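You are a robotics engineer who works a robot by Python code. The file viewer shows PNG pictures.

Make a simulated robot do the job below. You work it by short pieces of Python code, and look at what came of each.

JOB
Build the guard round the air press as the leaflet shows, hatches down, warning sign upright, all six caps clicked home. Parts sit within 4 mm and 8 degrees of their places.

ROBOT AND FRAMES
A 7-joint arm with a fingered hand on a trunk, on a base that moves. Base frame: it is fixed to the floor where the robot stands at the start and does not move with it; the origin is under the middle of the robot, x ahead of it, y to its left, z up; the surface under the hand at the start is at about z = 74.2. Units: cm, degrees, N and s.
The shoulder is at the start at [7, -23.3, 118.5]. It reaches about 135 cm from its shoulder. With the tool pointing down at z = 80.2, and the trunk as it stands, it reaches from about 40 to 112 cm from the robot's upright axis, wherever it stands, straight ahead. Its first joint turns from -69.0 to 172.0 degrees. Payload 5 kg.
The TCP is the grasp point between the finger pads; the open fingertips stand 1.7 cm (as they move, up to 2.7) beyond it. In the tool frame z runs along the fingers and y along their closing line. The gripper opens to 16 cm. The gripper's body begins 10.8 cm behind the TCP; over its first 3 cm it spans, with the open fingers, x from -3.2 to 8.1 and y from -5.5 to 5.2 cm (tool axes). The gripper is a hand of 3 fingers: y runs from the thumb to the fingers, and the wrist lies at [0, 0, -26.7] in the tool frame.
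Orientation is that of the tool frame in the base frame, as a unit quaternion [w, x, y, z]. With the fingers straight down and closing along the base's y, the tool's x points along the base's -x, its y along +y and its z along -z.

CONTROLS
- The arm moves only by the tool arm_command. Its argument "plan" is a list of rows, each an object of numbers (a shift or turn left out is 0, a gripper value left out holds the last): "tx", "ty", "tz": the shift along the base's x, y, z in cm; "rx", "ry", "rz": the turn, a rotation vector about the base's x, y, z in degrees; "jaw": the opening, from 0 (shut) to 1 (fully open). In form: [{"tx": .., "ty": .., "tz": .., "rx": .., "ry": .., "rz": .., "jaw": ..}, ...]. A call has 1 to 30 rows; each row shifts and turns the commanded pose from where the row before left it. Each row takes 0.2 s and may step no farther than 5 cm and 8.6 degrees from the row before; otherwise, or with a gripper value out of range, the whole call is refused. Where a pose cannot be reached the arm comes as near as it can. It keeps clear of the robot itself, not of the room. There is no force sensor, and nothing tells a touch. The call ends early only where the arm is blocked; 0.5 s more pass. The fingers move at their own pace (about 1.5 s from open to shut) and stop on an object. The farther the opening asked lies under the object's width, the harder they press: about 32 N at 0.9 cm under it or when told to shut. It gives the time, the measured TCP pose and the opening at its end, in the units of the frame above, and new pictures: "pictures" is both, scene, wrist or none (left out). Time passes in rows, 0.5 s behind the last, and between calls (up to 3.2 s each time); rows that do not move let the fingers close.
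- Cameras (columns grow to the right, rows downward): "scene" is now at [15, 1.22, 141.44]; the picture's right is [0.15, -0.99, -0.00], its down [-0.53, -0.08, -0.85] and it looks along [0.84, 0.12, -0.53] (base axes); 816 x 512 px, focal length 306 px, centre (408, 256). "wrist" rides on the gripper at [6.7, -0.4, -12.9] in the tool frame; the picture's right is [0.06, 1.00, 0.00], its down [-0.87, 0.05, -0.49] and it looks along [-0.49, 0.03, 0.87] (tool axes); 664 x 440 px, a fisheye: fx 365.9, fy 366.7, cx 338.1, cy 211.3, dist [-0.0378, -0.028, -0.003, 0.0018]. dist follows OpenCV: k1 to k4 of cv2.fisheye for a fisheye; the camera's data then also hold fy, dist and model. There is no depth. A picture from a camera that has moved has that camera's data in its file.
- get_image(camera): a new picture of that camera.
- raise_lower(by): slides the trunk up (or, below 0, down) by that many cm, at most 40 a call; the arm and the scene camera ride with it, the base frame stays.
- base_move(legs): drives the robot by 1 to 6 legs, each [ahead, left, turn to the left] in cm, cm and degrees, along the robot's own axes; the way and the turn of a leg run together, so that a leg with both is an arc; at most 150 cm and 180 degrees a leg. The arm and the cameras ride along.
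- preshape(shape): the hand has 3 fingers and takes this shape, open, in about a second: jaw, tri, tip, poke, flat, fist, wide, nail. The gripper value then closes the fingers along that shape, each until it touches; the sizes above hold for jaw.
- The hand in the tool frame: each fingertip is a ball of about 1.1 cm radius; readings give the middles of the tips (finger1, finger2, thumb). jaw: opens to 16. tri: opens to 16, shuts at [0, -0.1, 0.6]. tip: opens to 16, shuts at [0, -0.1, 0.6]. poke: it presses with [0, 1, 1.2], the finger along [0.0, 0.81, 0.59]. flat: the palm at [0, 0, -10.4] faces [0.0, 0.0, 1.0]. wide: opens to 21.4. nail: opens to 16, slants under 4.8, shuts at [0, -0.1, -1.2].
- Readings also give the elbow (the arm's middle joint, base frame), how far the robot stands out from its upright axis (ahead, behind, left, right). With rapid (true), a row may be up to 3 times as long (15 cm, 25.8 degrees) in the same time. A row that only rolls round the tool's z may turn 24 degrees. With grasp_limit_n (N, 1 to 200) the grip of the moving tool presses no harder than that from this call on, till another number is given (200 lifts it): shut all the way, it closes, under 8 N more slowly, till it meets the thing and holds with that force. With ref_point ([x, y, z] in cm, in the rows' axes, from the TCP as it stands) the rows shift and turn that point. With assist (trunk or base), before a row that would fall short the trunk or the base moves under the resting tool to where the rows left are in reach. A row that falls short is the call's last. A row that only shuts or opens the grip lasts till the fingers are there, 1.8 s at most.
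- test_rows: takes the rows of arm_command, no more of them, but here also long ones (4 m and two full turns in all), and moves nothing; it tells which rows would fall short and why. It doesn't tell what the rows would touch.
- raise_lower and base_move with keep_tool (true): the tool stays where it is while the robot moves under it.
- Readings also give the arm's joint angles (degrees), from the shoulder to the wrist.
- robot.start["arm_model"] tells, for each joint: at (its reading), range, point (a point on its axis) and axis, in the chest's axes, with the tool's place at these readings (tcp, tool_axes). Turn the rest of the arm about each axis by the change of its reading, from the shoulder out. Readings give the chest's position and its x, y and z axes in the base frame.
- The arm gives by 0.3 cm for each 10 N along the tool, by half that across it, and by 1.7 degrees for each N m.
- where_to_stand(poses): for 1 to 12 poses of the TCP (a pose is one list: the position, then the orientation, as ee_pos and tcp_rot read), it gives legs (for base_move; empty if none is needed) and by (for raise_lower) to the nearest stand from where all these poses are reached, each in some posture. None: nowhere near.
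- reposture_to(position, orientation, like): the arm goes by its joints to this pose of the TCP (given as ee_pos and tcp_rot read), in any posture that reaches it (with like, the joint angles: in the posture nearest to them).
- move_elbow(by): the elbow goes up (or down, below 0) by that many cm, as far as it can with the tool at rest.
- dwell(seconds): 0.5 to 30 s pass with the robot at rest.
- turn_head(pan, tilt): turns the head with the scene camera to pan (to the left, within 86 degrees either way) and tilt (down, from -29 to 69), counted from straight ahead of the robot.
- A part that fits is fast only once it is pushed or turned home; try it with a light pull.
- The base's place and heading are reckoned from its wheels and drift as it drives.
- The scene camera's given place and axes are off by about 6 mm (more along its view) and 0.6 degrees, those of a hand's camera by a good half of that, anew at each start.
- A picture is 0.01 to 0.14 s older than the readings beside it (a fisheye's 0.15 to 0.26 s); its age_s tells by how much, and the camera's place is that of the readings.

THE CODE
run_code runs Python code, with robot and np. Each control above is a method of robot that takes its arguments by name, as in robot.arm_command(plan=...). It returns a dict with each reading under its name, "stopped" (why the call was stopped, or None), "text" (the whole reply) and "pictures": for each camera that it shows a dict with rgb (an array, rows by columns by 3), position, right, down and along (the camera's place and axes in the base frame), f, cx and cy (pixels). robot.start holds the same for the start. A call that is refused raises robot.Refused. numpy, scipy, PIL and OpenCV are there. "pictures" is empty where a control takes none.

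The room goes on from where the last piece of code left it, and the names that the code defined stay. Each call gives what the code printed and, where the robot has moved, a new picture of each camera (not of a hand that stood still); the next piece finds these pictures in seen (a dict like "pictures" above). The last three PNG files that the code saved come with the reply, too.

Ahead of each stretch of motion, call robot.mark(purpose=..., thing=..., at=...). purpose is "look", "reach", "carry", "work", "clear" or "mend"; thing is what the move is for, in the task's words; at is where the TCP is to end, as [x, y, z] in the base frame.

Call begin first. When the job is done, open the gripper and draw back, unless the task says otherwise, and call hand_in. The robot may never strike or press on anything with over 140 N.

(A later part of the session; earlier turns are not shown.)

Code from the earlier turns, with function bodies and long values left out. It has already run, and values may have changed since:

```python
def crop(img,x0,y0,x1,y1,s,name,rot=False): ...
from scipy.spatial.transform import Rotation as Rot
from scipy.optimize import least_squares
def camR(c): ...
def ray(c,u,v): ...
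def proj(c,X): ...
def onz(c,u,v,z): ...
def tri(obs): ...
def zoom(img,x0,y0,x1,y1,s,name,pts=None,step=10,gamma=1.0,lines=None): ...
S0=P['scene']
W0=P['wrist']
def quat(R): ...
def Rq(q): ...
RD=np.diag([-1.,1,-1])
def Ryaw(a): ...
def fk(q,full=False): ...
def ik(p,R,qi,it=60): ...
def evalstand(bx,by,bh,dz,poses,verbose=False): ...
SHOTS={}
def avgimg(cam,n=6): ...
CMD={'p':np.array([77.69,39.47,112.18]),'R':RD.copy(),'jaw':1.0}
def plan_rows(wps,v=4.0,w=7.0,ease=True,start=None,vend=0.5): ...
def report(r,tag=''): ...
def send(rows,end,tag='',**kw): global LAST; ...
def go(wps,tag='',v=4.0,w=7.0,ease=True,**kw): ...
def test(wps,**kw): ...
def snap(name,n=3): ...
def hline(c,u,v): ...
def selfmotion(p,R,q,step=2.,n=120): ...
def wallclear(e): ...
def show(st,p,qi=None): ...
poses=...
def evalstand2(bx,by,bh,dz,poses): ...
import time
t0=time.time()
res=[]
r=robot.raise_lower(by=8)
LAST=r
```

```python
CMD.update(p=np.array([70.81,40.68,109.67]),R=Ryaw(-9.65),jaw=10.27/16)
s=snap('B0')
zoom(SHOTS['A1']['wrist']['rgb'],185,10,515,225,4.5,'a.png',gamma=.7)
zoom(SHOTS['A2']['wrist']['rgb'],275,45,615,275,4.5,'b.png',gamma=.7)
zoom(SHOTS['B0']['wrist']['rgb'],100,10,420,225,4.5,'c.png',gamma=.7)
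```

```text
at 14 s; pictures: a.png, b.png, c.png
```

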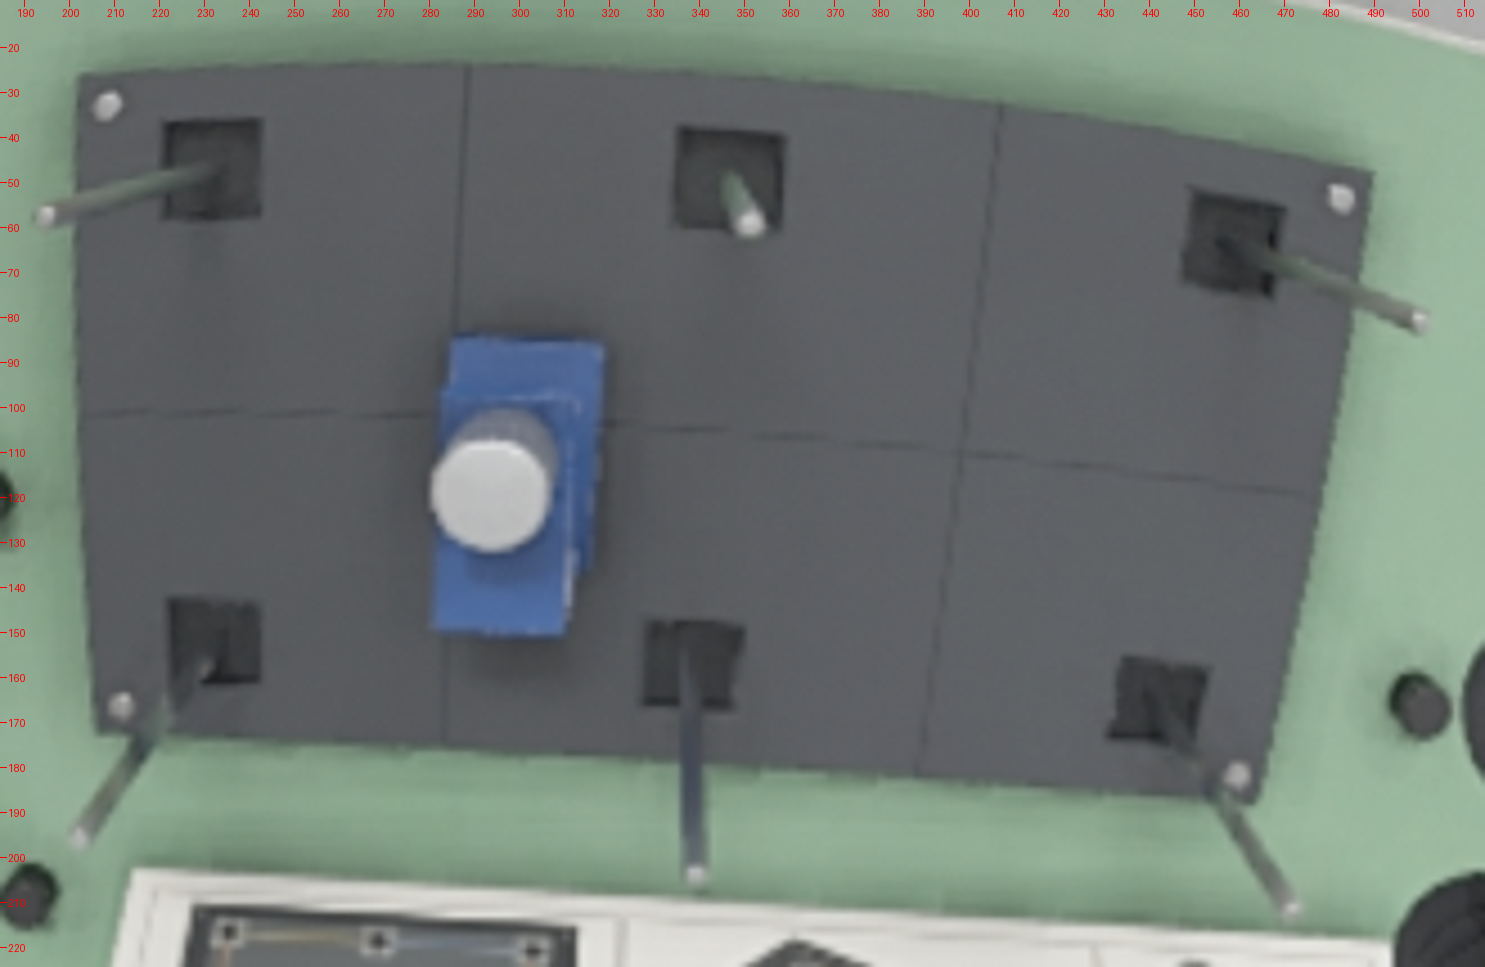

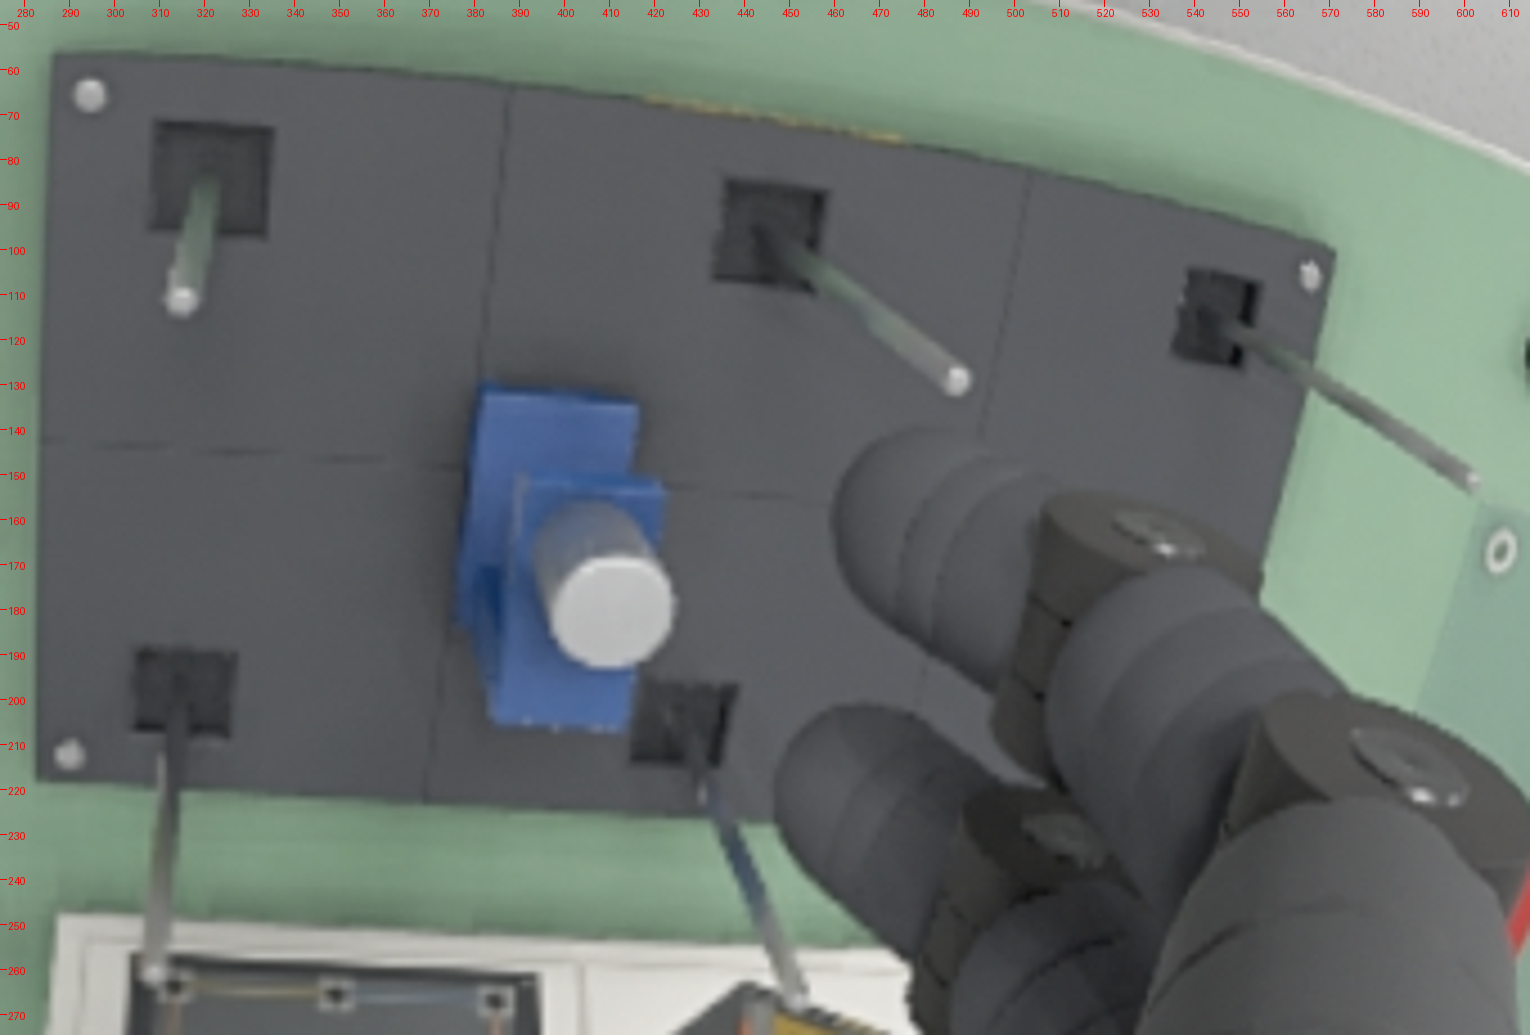

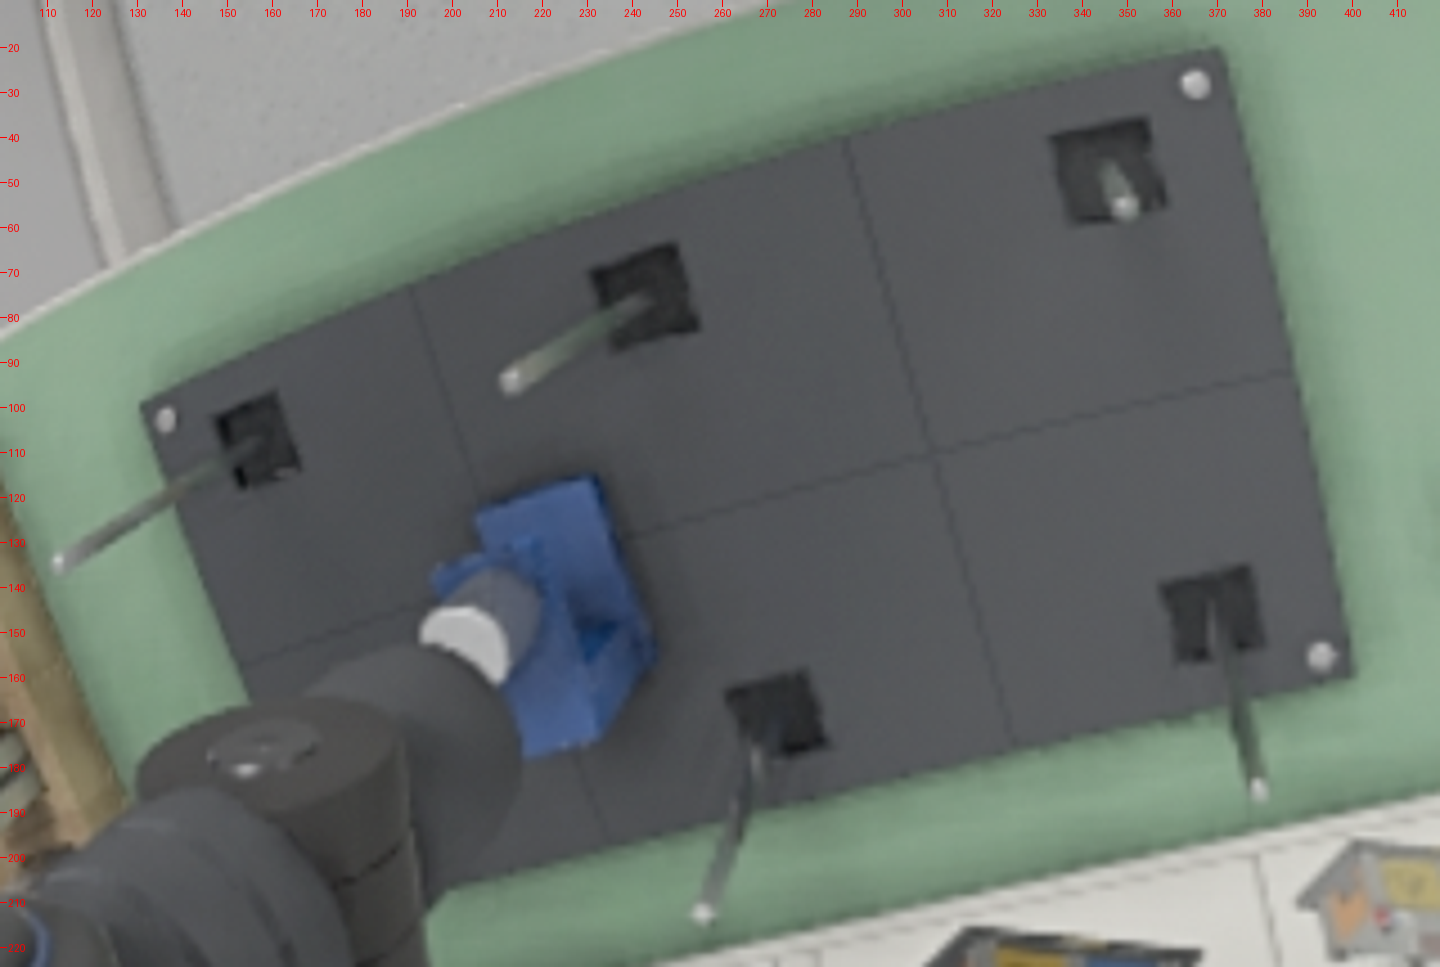

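```python
SHOTS['W0']={'wrist':W0,'scene':S0,'read':robot.start,'cmd':(np.array(robot.start['ee_pos']),RD)}
for k in ['W0','A0','A1','A2','B0']:
    s=SHOTS[k];Rt=Rq(s['read']['tcp_rot']);c=s['wrist']
    print(k,Rt.T@(c['position']-s['read']['ee_pos']),np.degrees(Rot.from_matrix(Rt.T@camR(c)).as_rotvec()),c['position'],s['scene']['position'],s['read']['ee_pos'])
OBS={}
def addobs(shot,x0,y0,s,d,cam='wrist'):
    o=OBS.setdefault((shot,cam),{})
    for k,(X,Y) in d.items(): o[k]=(x0+X/s-.5,y0+Y/s-.5)
def sock(n,*c): # order in picture: front-right, front-left, back-left, back-right
    return {f's{n}{t}':p for t,p in zip(['FR','FL','BL','BR'],c) if p}
addobs('A1',185,10,4.5,dict(bFR=(107,105),bFL=(1342,197),bBR=(122,706),bBL=(1238,775),rFR=(45,215),rFM=(751,222),rFL=(1420,320),rBR=(79,837),rBM=(696,874),rBL=(1292,908),cFR=(79,74),cFL=(1374,171),cBR=(96,735),cBL=(1259,804),
 **sock('FR',(162,122),(263,118),(261,217),(162,219)),**sock('FM',(678,125),(787,134),(781,234),(673,227)),**sock('FL',(1190,186),(1286,208),(1275,300),(1182,281)),**sock('BR',(167,597),(262,600),(261,684),None),**sock('BM',(645,620),(744,624),(735,711),(641,706)),**sock('BL',(1121,655),(1210,668),None,(1108,738))))
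addobs('A2',275,45,4.5,dict(bFR=(90,95),bFL=(1310,275),bBR=(69,754),rFR=(181,299),rFM=(957,380),rFL=(1473,481),rBR=(154,972),rBM=(797,999),cFR=(53,53),cFL=(1336,250),cBR=(36,780),
 **sock('FR',(154,119),(275,127),(268,239),(149,231)),**sock('FM',(725,177),(830,190),None,(712,280)),**sock('FL',(1189,266),(1262,282),(1243,371),(1172,354)),**sock('BR',(134,646),(238,651),(231,738),(131,735))))
addobs('B0',100,10,4.5,dict(bFR=(166,419),bFL=(1195,84),bBL=(1321,656),rFR=(58,563),rFM=(511,381),rFL=(1125,206),rBM=(702,913),rBL=(1259,789),cFR=(139,403),cFL=(1222,47),cBL=(1355,676),
 **sock('FL',(1049,136),(1149,117),(1167,207),(1068,226)),**sock('FM',(589,270),(678,241),(701,330),None),**sock('FR',(213,415),(277,391),(301,469),None),**sock('BM',(724,689),(807,669),(829,748),None),**sock('BL',(1159,583),(1250,565),(1265,649),(1174,664))))
addobs('A0',110,0,4.5,dict(bFR=(178,117),bBR=(259,614),bBL=(1266,508),rFR=(68,179),rFM=(563,45),rBR=(156,670),rBM=(637,601),rBL=(1215,555),cFR=(154,99),cBR=(243,643),cBL=(1295,536),
 **sock('FR',(224,118),(296,99),(303,177),(231,195)),**sock('BM',(674,449),(760,439),(769,521),None),**sock('BL',(1119,407),(1213,402),None,(1127,492))))
addobs('W0',260,60,5.5,dict(bFR=(93,165),bFL=(1371,127),bBR=(177,794),bBL=(1321,720),rFR=(160,359),rFM=(874,314),rFL=(1487,313),cFR=(56,131),cFL=(1400,93),cBR=(151,824),cBL=(1346,744)))
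SG={'F':-1,'B':1,'L':1,'M':0,'R':-1}
def Rz(a): 
    a=np.radians(a);c,s=np.cos(a),np.sin(a);return np.array([[c,-s,0],[s,c,0],[0,0,1]])
def fpt(k,g):
    a,b=SG[k[1]],SG[k[2]]
    if k[0]=='b': return np.array([a*g['ba'],b*g['bb'],g['bh']])
    if k[0]=='c': return np.array([a*g['ca'],b*g['cb'],0])
    if k[0]=='r': return np.array([a*g['pa']/2,b*g['pb'],g['rh']])
    if k[0]=='s': return np.array([a*g['pa']/2+SG[k[3]]*g['sw']/2,b*g['pb']+SG[k[4]]*g['sw']/2,0])
def withpose(c,p,R):
    d=dict(c);d['position']=p;d['right'],d['down'],d['along']=R.T;return d
def rv(v): return Rot.from_rotvec(np.radians(v)).as_matrix()
class Par:
    def __init__(s): s.n={};s.x=[];s.mu=[];s.sd=[]
    def add(s,k,v,sd=1e3,x0=None):
        v=np.atleast_1d(v).astype(float);s.n[k]=slice(len(s.x),len(s.x)+len(v));s.x+=list(v if x0 is None else np.atleast_1d(x0));s.mu+=list(v);s.sd+=list(np.broadcast_to(sd,v.shape))
    def get(s,x): return {k:(x[i] if i.stop-i.start>1 else x[i.start]) for k,i in s.n.items()}
    def solve(s,f,loss='soft_l1',fs=2.):
        mu=np.array(s.mu);sd=np.array(s.sd)
        def F(x):
            r=f(s.get(x))
            if loss: r=r/np.sqrt(np.sqrt(1+(r/fs)**2))
            return np.r_[r,(x-mu)/sd]
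        r=least_squares(F,np.array(s.x),method='lm');s.x=list(r.x)
        C=np.linalg.pinv(r.jac.T@r.jac);s.C=C;return s.get(r.x),s.get(np.sqrt(np.diag(C)))
def stand(k): return '0' if k=='W0' else k[0]
def ba():
    pr=Par()
    for k,v in dict(ba=8.9,bb=17,bh=.2,ca=9.9,cb=18,pa=13.8,pb=13.8,rh=12,sw=2.7).items(): pr.add(k,v)
    pr.add('z',75.6,1.);pr.add('he',np.zeros(6),[.25,.25,.25,.3,.3,.3])
    keys=[k for k in OBS if k[1]=='wrist']
    for st in set(stand(k[0]) for k in keys): pr.add('F'+st,[75.5,29.5,8.3])
    for k in keys: pr.add('n'+k[0],np.zeros(6),[.08,.08,.08,.1,.1,.1])
    def cam(k,g):
        c=SHOTS[k]['wrist'];R=camR(c);n=g['n'+k]
        return withpose(c,c['position']+R@g['he'][:3]+n[:3],rv(n[3:])@R@rv(g['he'][3:]))
    def f(g,det=False):
        out=[]
        for k in keys:
            o=OBS[k];F=g['F'+stand(k[0])]
            X=np.array([fpt(n,g) for n in o])@Rz(F[2]).T+[F[0],F[1],g['z']]
            e=proj(cam(k[0],g),X)-np.array(list(o.values()));out.append(e.ravel()/.35)
            if det: print(k,'rms',e.std().round(2),'n',g['n'+k[0]],[(n,x.round(1)) for n,x in zip(o,e) if np.abs(x).max()>.7])
        return np.concatenate(out)
    g,sd=pr.solve(f);f(g,True)
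    for k in g:
        if k[0]!='n': print(k,np.round(g[k],3),np.round(sd[k],3))
    return g,{k[0]:cam(k[0],g) for k in keys}
G,CAMS=ba()
```

```text
W0 [  6.79  -0.57 -13.04] [-23.52 -22.15  84.52] [ 59.87  18.93 125.26] [ 15.     1.22 141.44] [66.66, 19.51, 112.22]
A0 [  6.84  -0.48 -13.  ] [-23.52 -22.22  84.5 ] [ 70.88  38.97 125.17] [ 25.96  21.38 141.43] [77.69, 39.45, 112.16]
A1 [  6.65  -0.4  -12.93] [-23.63 -22.2   84.59] [ 66.23  26.43 119.03] [ 25.84  21.15 141.45] [72.77, 27.82, 106.12]
A2 [  6.71  -0.59 -12.84] [-23.57 -22.18  84.44] [ 64.1   14.57 114.5 ] [ 25.79  21.27 141.44] [70.68, 16.16, 101.68]
B0 [  6.63  -0.55 -12.88] [-23.67 -22.19  84.36] [ 64.18  41.29 122.47] [ 28.77  57.39 148.48] [70.81, 40.75, 109.59]
('A1', 'wrist') rms 0.35 n [ 0.03 -0.01 -0.02 -0.01  0.02  0.06] [('cBR', array([ 0.2, -0.8])), ('sFMBL', array([-0.7,  0. ])), ('sFLFR', array([0.8, 0.5])), ('sBRBL', array([0.1, 1.1])), ('sBLFL', array([-0. , -0.8])), ('sBLBR', array([-0.2,  0.8]))]
('A2', 'wrist') rms 0.34 n [-0.04  0.03 -0.01 -0.   -0.   -0.04] [('rBM', array([ 0.7, -0.1])), ('sFRBL', array([-0.8, -0.2])), ('sFLBR', array([-0.6,  0.7]))]
('B0', 'wrist') rms 0.38 n [ 0.    0.    0.01 -0.01  0.06  0.  ] [('sFLFL', array([-0.9, -0.1])), ('sFLBR', array([0.9, 0.5])), ('sFMFL', array([-0.8,  0.1])), ('sFRBL', array([ 0.7, -0.4])), ('sBMBL', array([ 0.8, -0.3])), ('sBLBR', array([1. , 0.6]))]
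('A0', 'wrist') rms 0.29 n [ 0.   -0.02  0.06  0.05 -0.05 -0.01] []
('W0', 'wrist') rms 0.19 n [ 0.    0.   -0.03  0.02  0.    0.  ] []
ba 9.03 0.046
bb 17.064 0.084
bh 0.179 0.045
ca 10.01 0.05
cb 18.037 0.088
pa 14.028 0.068
pb 14.043 0.067
rh 12.57 0.07
sw 2.791 0.017
z 74.703 0.324
he [ 0.    0.05 -0.04  0.23  0.34  0.01] [0.24 0.24 0.24 0.07 0.12 0.19]
FA [75.88 29.33  7.86] [0.25 0.25 0.22]
F0 [75.74 29.39  7.89] [0.27 0.27 0.25]
FB [76.03 29.36  7.71] [0.26 0.26 0.25]
at 14 s; pictures: none, as the robot has not moved
```

```python
zoom(SHOTS['A2']['wrist']['rgb'],20,30,240,320,4.5,'a.png')
zoom(SHOTS['A1']['wrist']['rgb'],0,10,170,240,5.5,'b.png')
zoom(SHOTS['A0']['wrist']['rgb'],0,20,130,230,5.5,'c.png')
```

```text
at 14 s; pictures: a.png, b.png, c.png
```

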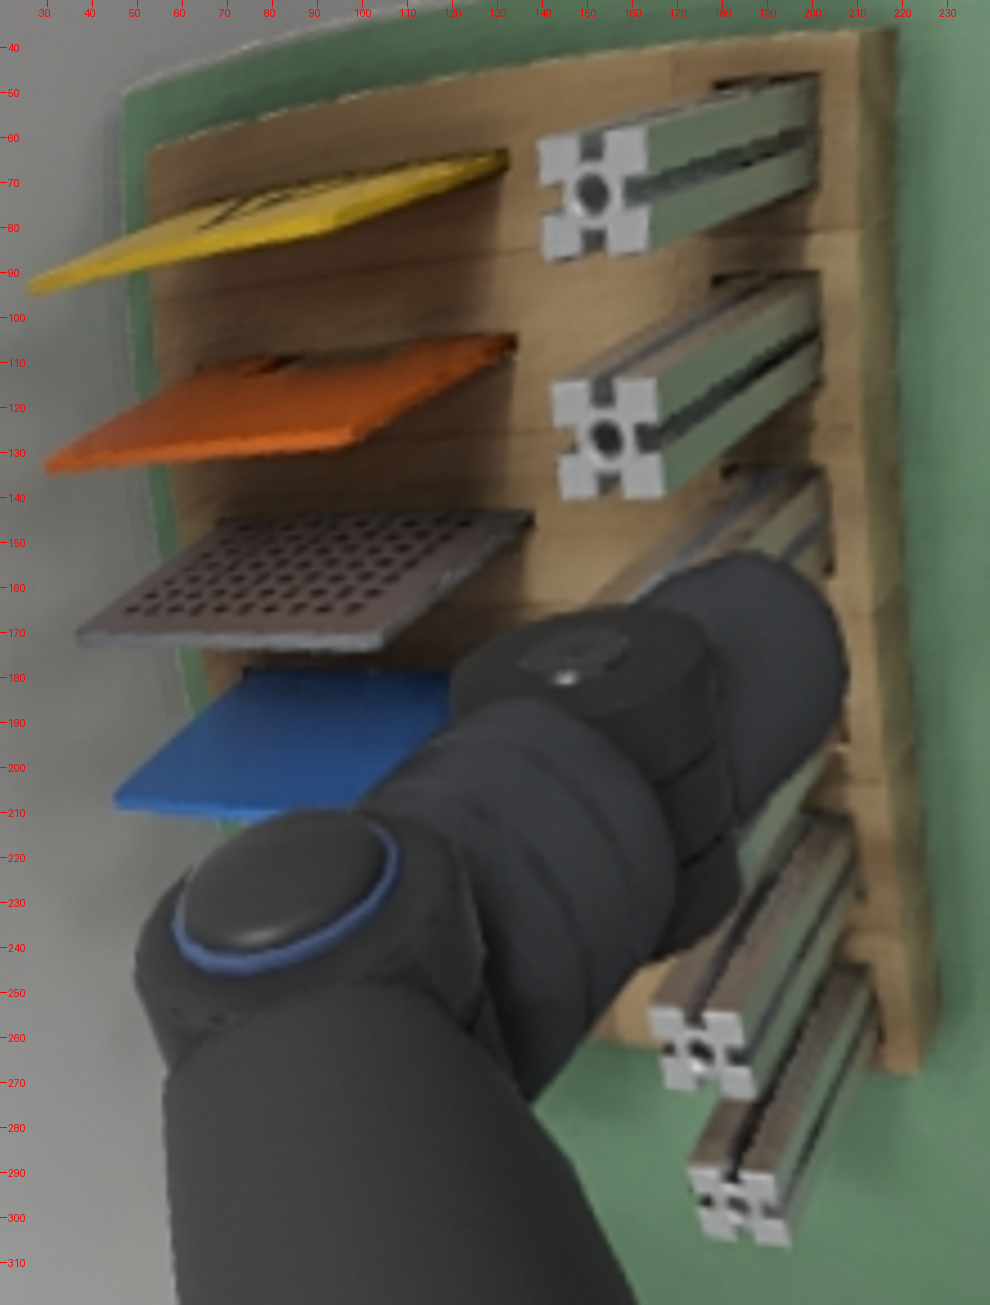

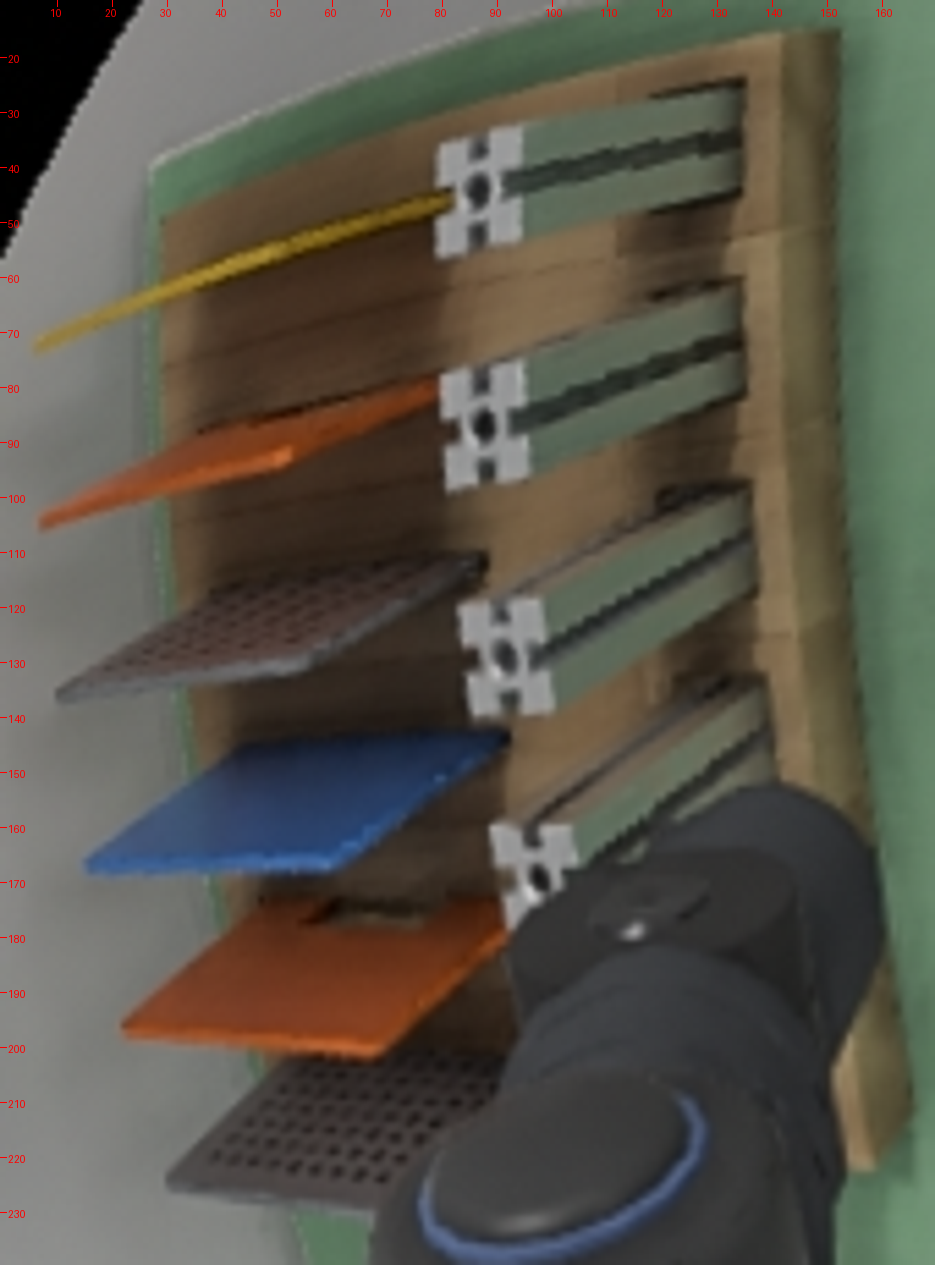

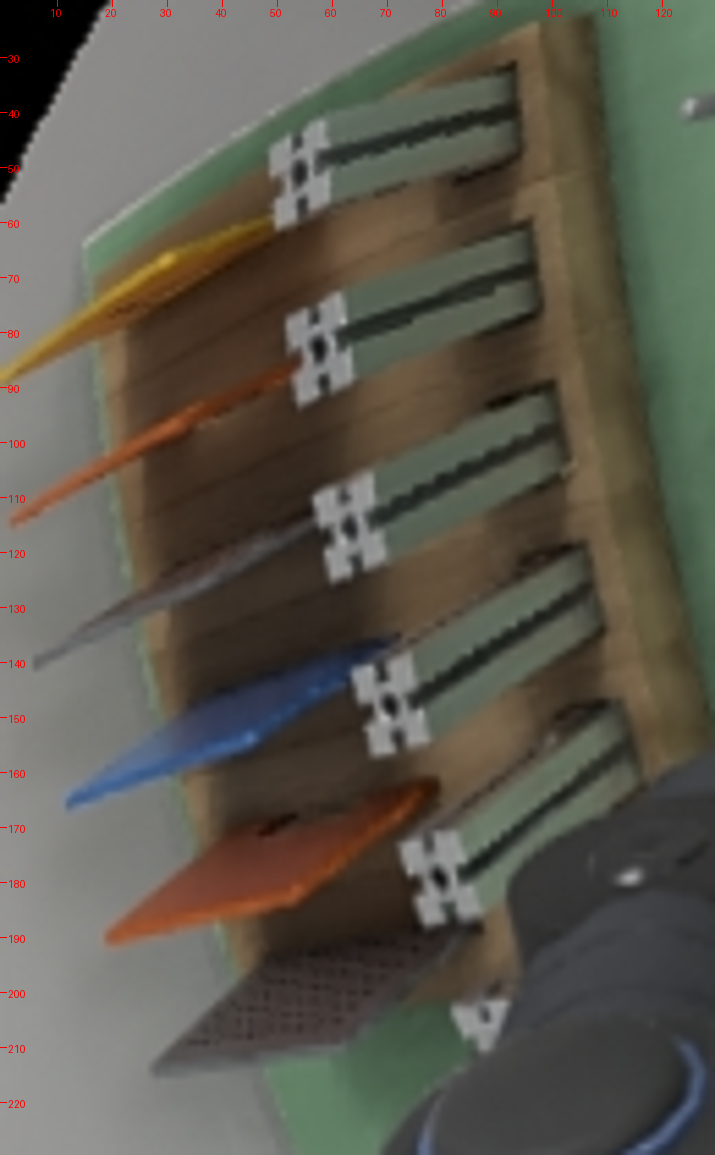

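```python
addobs('A2',20,30,4.5,dict(p0=(592,193),q0FR=(538,140),q0FL=(645,125),q0BL=(649,249),q0BR=(543,264),p1=(606,439),q1FR=(552,381),q1FL=(657,376),q1BL=(666,496),q1BR=(561,501),p4=(700,1051),p5=(738,1205),
  n0R=(28,290),n1R=(47,467),n2R=(77,639),n3R=(114,801),n0L=(335,220),n1L=(357,437),n2L=(382,642),kT=(858,30),kB=(898,27),kR=(146,149)))
addobs('A1',0,10,5.5,dict(p0=(479,189),q0FR=(439,143),q0FL=(523,125),q0BL=(523,239),q0BR=(435,260),p1=(484,425),q1FR=(440,371),q1FL=(525,360),q1BL=(532,479),q1BR=(446,492),p2=(505,657),p3=(539,879),
  n0R=(34,349),n1R=(39,524),n2R=(55,696),n3R=(84,866),n4R=(122,1030),n5R=(165,1186),n1L=(291,457),n2L=(308,666),n3L=(335,866),n4L=(381,1051),kT=(781,33),kB=(840,29),kR=(162,219)))
addobs('A0',0,20,5.5,dict(p0=(299,173),p1=(319,348),p2=(349,526),p3=(390,705),p4=(440,878),n1R=(11,522),n2R=(32,665),n3R=(66,804),n4R=(105,939),n5R=(151,1072),n0L=(171,259),n3L=(255,739),n4L=(299,897)))
OBS[('W0','wrist')].update(p0=(169.4,112.6),p1=(177.5,151.4),p2=(186.4,188),p3=(195.6,221.7),p4=(204.8,252.5),p5=(214,281),n0R=(65,137.5),n1R=(73.3,168))
FREE={}
GEO=dict(ba=9,bb=17,bh=.18,ca=10,cb=18,pa=14,pb=14,rh=12.53,sw=2.79)
def isfix(n): return n[0] in 'bcrs' and len(n)>=3 and n[1] in 'FB'
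def w2f(X,g=None,st='B'):
    g=g or G;F=g['F'+st];return (np.array(X)-[F[0],F[1],g['z']])@Rz(F[2])
def f2w(X,g=None,st='B'):
    g=g or G;F=g['F'+st];return np.array(X)@Rz(F[2]).T+[F[0],F[1],g['z']]
def ba(verbose=True,freeon=True):
    pr=Par()
    for k in ('bh','rh','sw'): pr.add(k,GEO[k],.3)
    pr.add('z',75.2,1.);pr.add('he',np.zeros(6),[.25,.25,.25,.3,.3,.3])
    keys=[k for k in OBS if k[1]=='wrist']
    for st in set(stand(k[0]) for k in keys): pr.add('F'+st,[75.9,29.3,7.8])
    for k in keys: pr.add('n'+k[0],np.zeros(6),[.07,.07,.07,.08,.08,.08])
    cnt={}
    for k in keys:
        for n in OBS[k]:
            if not isfix(n): cnt.setdefault(n,[]).append(k)
    fr=[n for n in cnt if len(cnt[n])>1]
    for n in fr:
        if n not in FREE: FREE[n]=w2f(tri([(SHOTS[k[0]]['wrist'],*OBS[k][n]) for k in cnt[n]])[0])
        pr.add('X'+n,FREE[n])
    def cam(k,g):
        c=SHOTS[k]['wrist'];R=camR(c);n=g['n'+k]
        return withpose(c,c['position']+R@g['he'][:3]+n[:3],rv(n[3:])@R@rv(g['he'][3:]))
    def f(g,det=False):
        out=[];gg={**GEO,**g}
        for k in keys:
            o={n:v for n,v in OBS[k].items() if isfix(n) or n in fr}
            X=f2w(np.array([fpt(n,gg) if isfix(n) else g['X'+n] for n in o]),g,stand(k[0]))
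            e=proj(cam(k[0],g),X)-np.array(list(o.values()));out.append(e.ravel()/.35)
            if det: print(k[0],'rms',e.std().round(2),'n',g['n'+k[0]],[(n,x.round(1)) for n,x in zip(o,e) if np.abs(x).max()>1.1])
        return np.concatenate(out)
    g,sd=pr.solve(f);f(g,verbose)
    for n in fr: FREE[n]=g['X'+n]
    for k in g:
        if k[0] not in 'nX': print(k,np.round(g[k],3),np.round(sd[k],3))
    return g,{k[0]:cam(k[0],g) for k in keys}
G,CAMS=ba()
for n in sorted(FREE): print(n,FREE[n],f2w(FREE[n]))
```

```text
A1 rms 0.29 n [ 0.03 -0.02 -0.02 -0.    0.02  0.05] [('sBRBL', array([0.2, 1.2]))]
A2 rms 0.27 n [-0.03  0.07  0.02 -0.03 -0.01 -0.  ] []
B0 rms 0.38 n [ 0.    0.    0.   -0.    0.05  0.  ] []
A0 rms 0.27 n [-0.   -0.04  0.03  0.06 -0.03 -0.04] []
W0 rms 0.17 n [ 0.    0.   -0.04  0.   -0.01 -0.  ] []
bh 0.211 0.033
rh 12.546 0.027
sw 2.785 0.01
z 74.788 0.245
he [-0.01  0.08  0.02  0.23  0.37 -0.03] [0.24 0.24 0.24 0.06 0.11 0.18]
FA [75.9  29.33  7.91] [0.24 0.24 0.2 ]
F0 [75.76 29.36  7.95] [0.26 0.25 0.22]
FB [76.08 29.39  7.76] [0.25 0.25 0.22]
kB [-12.42 -26.1   -1.39] [67.3   1.85 73.4 ]
kR [-12.47 -51.85   1.05] [ 70.73 -23.67  75.84]
kT [-12.46 -26.18   1.56] [67.26  1.76 76.35]
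n0L [ -9.98 -36.28   9.81] [71.09 -7.91 84.6 ]
n0R [ -9.95 -48.59   9.98] [ 72.78 -20.11  84.77]
n1L [ -4.96 -36.01   9.98] [76.03 -6.96 84.77]
n1R [ -4.98 -48.5   10.02] [ 77.69 -19.34  84.8 ]
n2L [  0.15 -36.35   9.79] [81.13 -6.61 84.57]
n2R [ -0.02 -48.48  10.1 ] [ 82.6  -18.65  84.89]
n3L [  5.04 -36.16  10.16] [85.96 -5.76 84.95]
n3R [  5.02 -48.66   9.98] [ 87.63 -18.15  84.77]
n4L [ 10.1  -36.27   9.98] [90.99 -5.18 84.77]
n4R [  9.97 -48.53  10.09] [ 92.51 -17.35  84.88]
n5R [ 14.95 -48.43  10.2 ] [ 97.43 -16.58  84.99]
p0 [-10.01 -28.55  10.93] [70.02 -0.25 85.72]
p1 [ -4.99 -28.54  10.97] [74.99  0.44 85.75]
p2 [ -0.01 -28.5   11.04] [79.91  1.15 85.83]
p3 [  5.03 -28.57  10.96] [84.92  1.76 85.74]
p4 [ 10.06 -28.63  10.91] [89.92  2.38 85.7 ]
p5 [ 15.81 -29.01  10.2 ] [95.67  2.78 84.99]
q0BL [ -8.74 -27.47  10.6 ] [71.13  0.99 85.39]
q0BR [ -8.72 -29.64  11.2 ] [71.45 -1.16 85.99]
q0FL [-11.21 -27.52  10.57] [68.69  0.6  85.36]
q0FR [-11.22 -29.88  10.82] [69.   -1.73 85.61]
q1BL [ -3.69 -27.36  10.78] [76.12  1.78 85.57]
q1BR [ -3.69 -29.78  11.01] [76.44 -0.62 85.8 ]
q1FL [ -6.2  -27.33  10.82] [73.62  1.47 85.61]
q1FR [ -6.3  -29.62  11.17] [73.83 -0.81 85.96]
at 14 s; pictures: none, as the robot has not moved
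```

```python
ST=(15.1,62.6,-18.1,8)
for p in [[70,-.25,83,8],[70,-.25,101,8],[94.9,3,83,8],[72,-14,84,98],[72,-14,99,98],[96.7,-10.5,84,98]]: show(ST,p,np.array([120,40,-120,115,-70,15,70.-(p[3]+18)*.9]))
YAW=G['FB'][2]
pp=f2w([-10,-28.55,10.95]);print(pp)
wp=[([pp[0],pp[1],90.5],Ryaw(YAW),4.6/16)]
test(wp)
```

```text
(15.1, 62.6, -18.1, 8) [70, -0.25, 83, 8] 
   A q[ 120   47 -147  106  -53   11   26] el[ 36 -10 144] wall 28 
   M q[ 101   57 -116  104  -73    2   19] el[ 32 -15 132] wall 24 
   B q[ 86  59 -94 102 -83  -4  17] el[ 31 -15 124] wall 24
(15.1, 62.6, -18.1, 8) [70, -0.25, 101, 8] 
   A q[ 136   47 -146  108  -63   22   25] el[ 31  -9 153] wall 30 
   M q[ 124   55 -126  106  -78   16   21] el[ 30 -13 144] wall 26 
   B q[ 117   57 -116  106  -84   13   20] el[ 30 -14 141] wall 25
(15.1, 62.6, -18.1, 8) [94.9, 3, 83, 8] 
   A q[ 87  33 -94  63 -84   0   5] el[ 53  -3 124] wall 33 
   M q[  97   31 -117   67  -71   14   11] el[ 54  -1 131] wall 34 
   B q[ 109   23 -147   73  -46   31   27] el[ 57   4 141] wall 39
(15.1, 62.6, -18.1, 8) [72, -14, 84, 98] 
   A q[ 118   50 -146   90  -56   17  -80] el[ 34 -12 141] wall 26 
   M q[ 101   58 -116   87  -74    7  -88] el[ 31 -15 131] wall 24 
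   B q[ 87  60 -94  85 -84  -1 -91] el[ 30 -16 125] wall 24
(15.1, 62.6, -18.1, 8) [72, -14, 99, 98] 
   A q[ 130   50 -146   91  -66   24  -82] el[ 31 -11 148] wall 28 
   M q[ 119   56 -127   89  -79   16  -87] el[ 29 -14 141] wall 26 
   B q[ 114   58 -118   88  -84   13  -88] el[ 29 -14 139] wall 25
(15.1, 62.6, -18.1, 8) [96.7, -10.5, 84, 98] 
   A q[  88   29  -97   39  -84    5 -106] el[ 56   0 124] wall 35 
   M q[  95   28 -119   45  -73   22  -97] el[ 56   0 129] wall 36 
   B q[ 103   24 -146   53  -52   39  -80] el[ 57   3 136] wall 38
[70.03 -0.25 85.74]
13 every row is in reach
fingertips at the last pose, as now bent (base frame): [[67.7, 5.8, 89.8], [70.6, 6.2, 89.8], [70.8, -6.4, 90.0]]
at 14 s; pictures: scene, wrist
```

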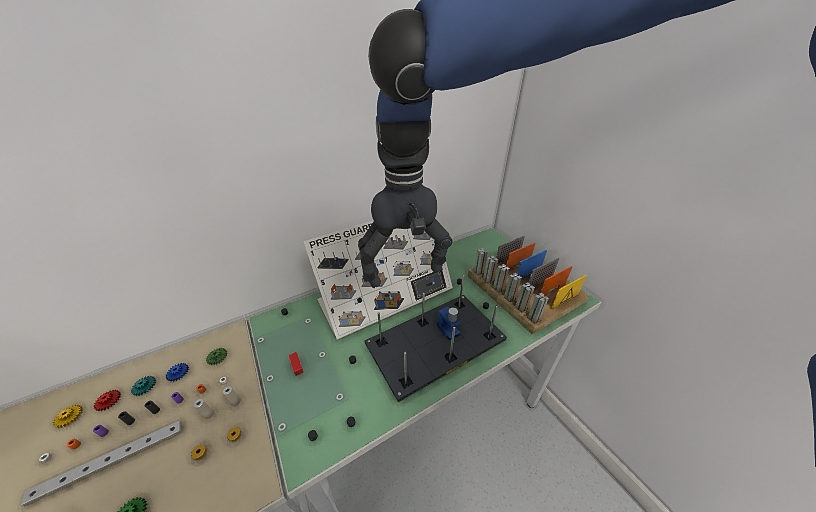

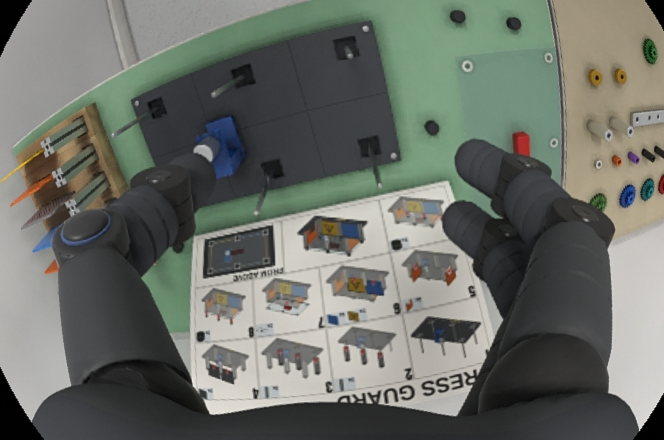

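```python
robot.mark(purpose='reach',thing='first post',at=[70.0,-0.25,83.2])
r=go(wp,'pre0');print(r['elbow'],r['joint angles'],r['fingertips'],wallclear(np.array(r['elbow'])))
s=snap('B1')
def hcam(c,g=None):
    g=g or G;R=camR(c);return withpose(c,c['position']+R@g['he'][:3],R@rv(g['he'][3:]))
c=hcam(s['wrist'])
names=[n for n in FREE if n[0] in 'pq']+['bFR','rFR','cFR','bBR','rBR','cBR']
pts=proj(c,f2w(np.array([fpt(n,GEO) if isfix(n) else FREE[n] for n in names])))
zoom(s['wrist']['rgb'],230,20,600,340,4,'a.png',pts=pts,gamma=.8)
```

```text
pre0 t 18.2 cmd [70.03 -0.25 90.5 ] meas-cmd [-0.11  0.1  -0.11] rot [-0.11 -0.12 -0.08] open 4.48 stopped None trunk 28.5
[31.59, -12.92, 141.09] [118.1, 54.1, -130.2, 107.4, -69.2, 9.9, 23.7] [[1.52, 3.39, 0.66], [-1.53, 3.46, 0.72], [0.02, -3.51, 0.53]] 25.949889093080493
at 18 s; pictures: scene, wrist, a.png
```

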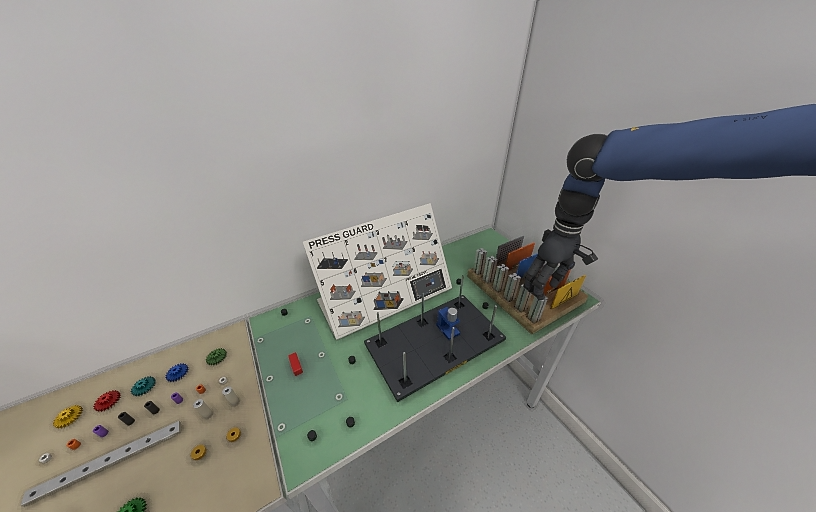

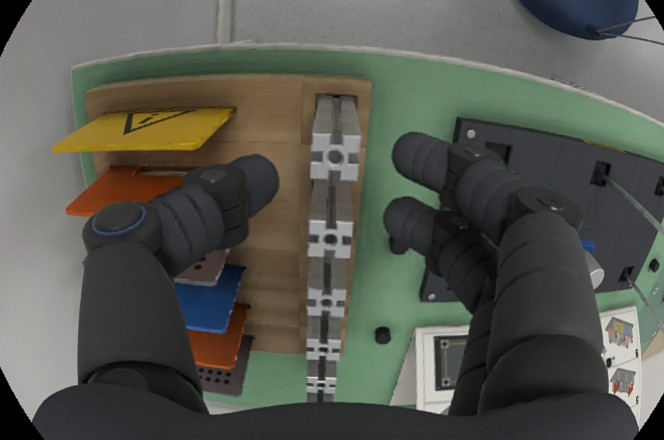

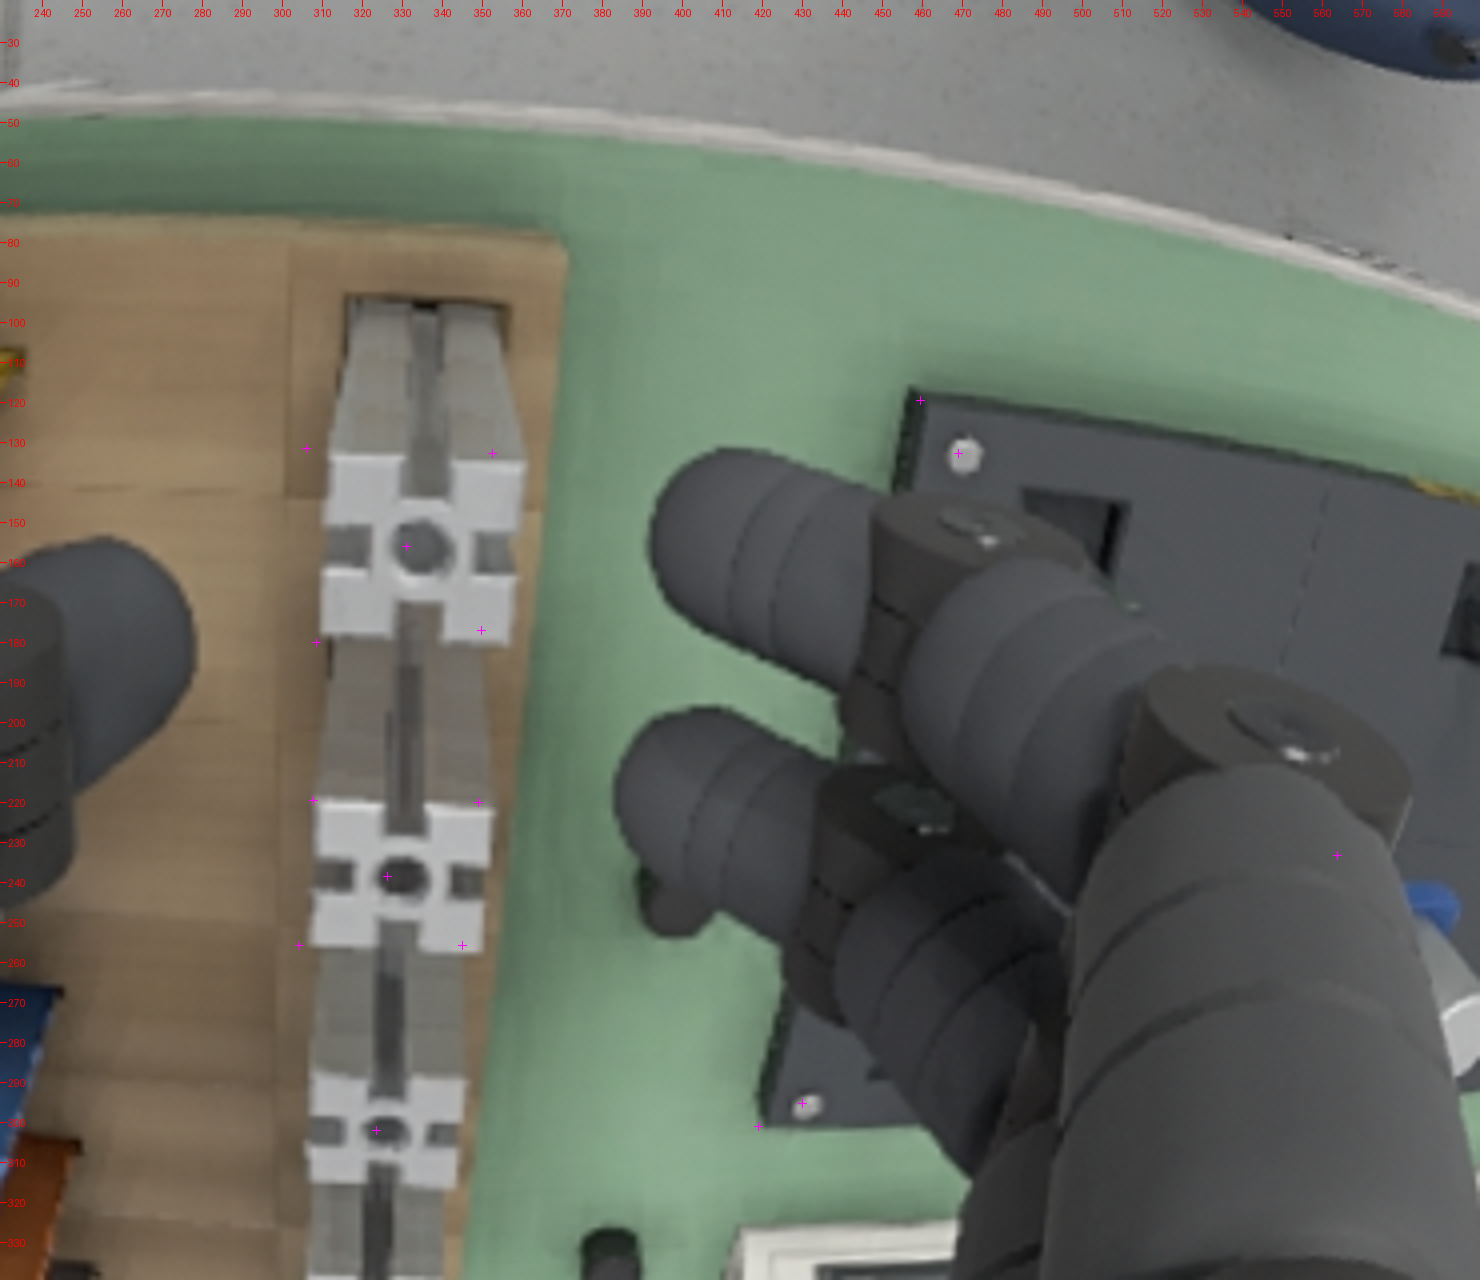

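```python
addobs('B1',230,20,4,dict(p0=(420,547),q0FR=(330,455),q0FL=(526,461),q0BL=(511,644),q0BR=(321,634),p1=(402,877),q1FR=(317,799),q1FL=(494,810),q1BL=(482,953),q1BR=(311,945),p2=(384,1131),bFR=(964,455),bBR=(807,1106),cBR=(769,1127),sFRFR=(1021,487),sFRFL=(1131,502)))
G,CAMS=ba()
for n in sorted(FREE):
    if n[0] in 'pq': print(n,FREE[n],f2w(FREE[n]))
# camera in the tool frame (mean of all readings)
def camtool():
    ps=[];Rs=[]
    for k,s in SHOTS.items():
        if 'read' in s:
            Rt=Rq(s['read']['tcp_rot']);c=s['wrist'];ps.append(Rt.T@(c['position']-s['read']['ee_pos']));Rs.append(Rt.T@camR(c))
    return np.mean(ps,0),Rot.from_matrix(Rs).mean().as_matrix()
cp,cR=camtool();print(cp)
CT=hcam(withpose(W0,cp,cR))
def ballcirc(c,X,r=1.1):
    d=X-c['position'];D=np.linalg.norm(d);d/=D;e1=np.cross(d,[0,1,0]);e1/=np.linalg.norm(e1);e2=np.cross(d,e1);t=np.linspace(0,2*np.pi,60)
    return proj(c,X-d*r*r/D+r*np.sqrt(1-r*r/D/D)*(np.outer(np.cos(t),e1)+np.outer(np.sin(t),e2)))
zoom(SHOTS['B1']['wrist']['rgb'],210,115,470,270,5.5,'a.png',lines=[ballcirc(CT,np.array(t)) for t in LAST['fingertips']],gamma=.7)
```

```text
A1 rms 0.31 n [ 0.02 -0.03 -0.01  0.    0.01  0.06] [('sBRBL', array([0.3, 1.2]))]
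A2 rms 0.29 n [-0.03  0.08  0.02 -0.04 -0.02 -0.  ] []
B0 rms 0.38 n [-0.    0.04  0.01  0.02  0.04  0.  ] []
A0 rms 0.28 n [ 0.   -0.05  0.03  0.05 -0.05 -0.04] []
W0 rms 0.17 n [ 0.    0.   -0.04  0.01 -0.01  0.  ] []
B1 rms 0.28 n [ 0.   -0.04 -0.   -0.02  0.03 -0.01] [('cBR', array([-1.3,  0. ]))]
bh 0.207 0.029
rh 12.548 0.026
sw 2.788 0.009
z 74.785 0.245
he [-0.02 -0.03 -0.04  0.25  0.36 -0.01] [0.23 0.21 0.23 0.06 0.08 0.13]
FA [75.77 29.3   7.9 ] [0.21 0.23 0.15]
F0 [75.62 29.33  7.93] [0.22 0.24 0.17]
FB [75.93 29.45  7.74] [0.21 0.23 0.15]
p0 [-10.01 -28.53  10.96] [69.85 -0.16 85.75]
p1 [ -5.01 -28.49  11.02] [74.81  0.55 85.8 ]
p2 [ -0.01 -28.52  11.02] [79.77  1.19 85.81]
p3 [  5.02 -28.56  10.97] [84.75  1.83 85.76]
p4 [ 10.05 -28.61  10.92] [89.75  2.45 85.71]
p5 [ 15.8  -29.    10.21] [95.49  2.84 85.  ]
q0BL [ -8.76 -27.25  10.99] [70.92  1.27 85.78]
q0BR [ -8.73 -29.75  11.01] [71.29 -1.2  85.79]
q0FL [-11.25 -27.28  10.96] [68.45  0.91 85.75]
q0FR [-11.22 -29.71  11.07] [68.81 -1.5  85.85]
q1BL [ -3.74 -27.23  11.01] [75.89  1.97 85.79]
q1BR [ -3.7  -29.77  11.  ] [76.27 -0.55 85.79]
q1FL [ -6.21 -27.25  10.97] [73.45  1.61 85.75]
q1FR [ -6.26 -29.73  11.03] [73.74 -0.85 85.81]
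[  6.71  -0.48 -12.92]
at 18 s; pictures: a.png
```

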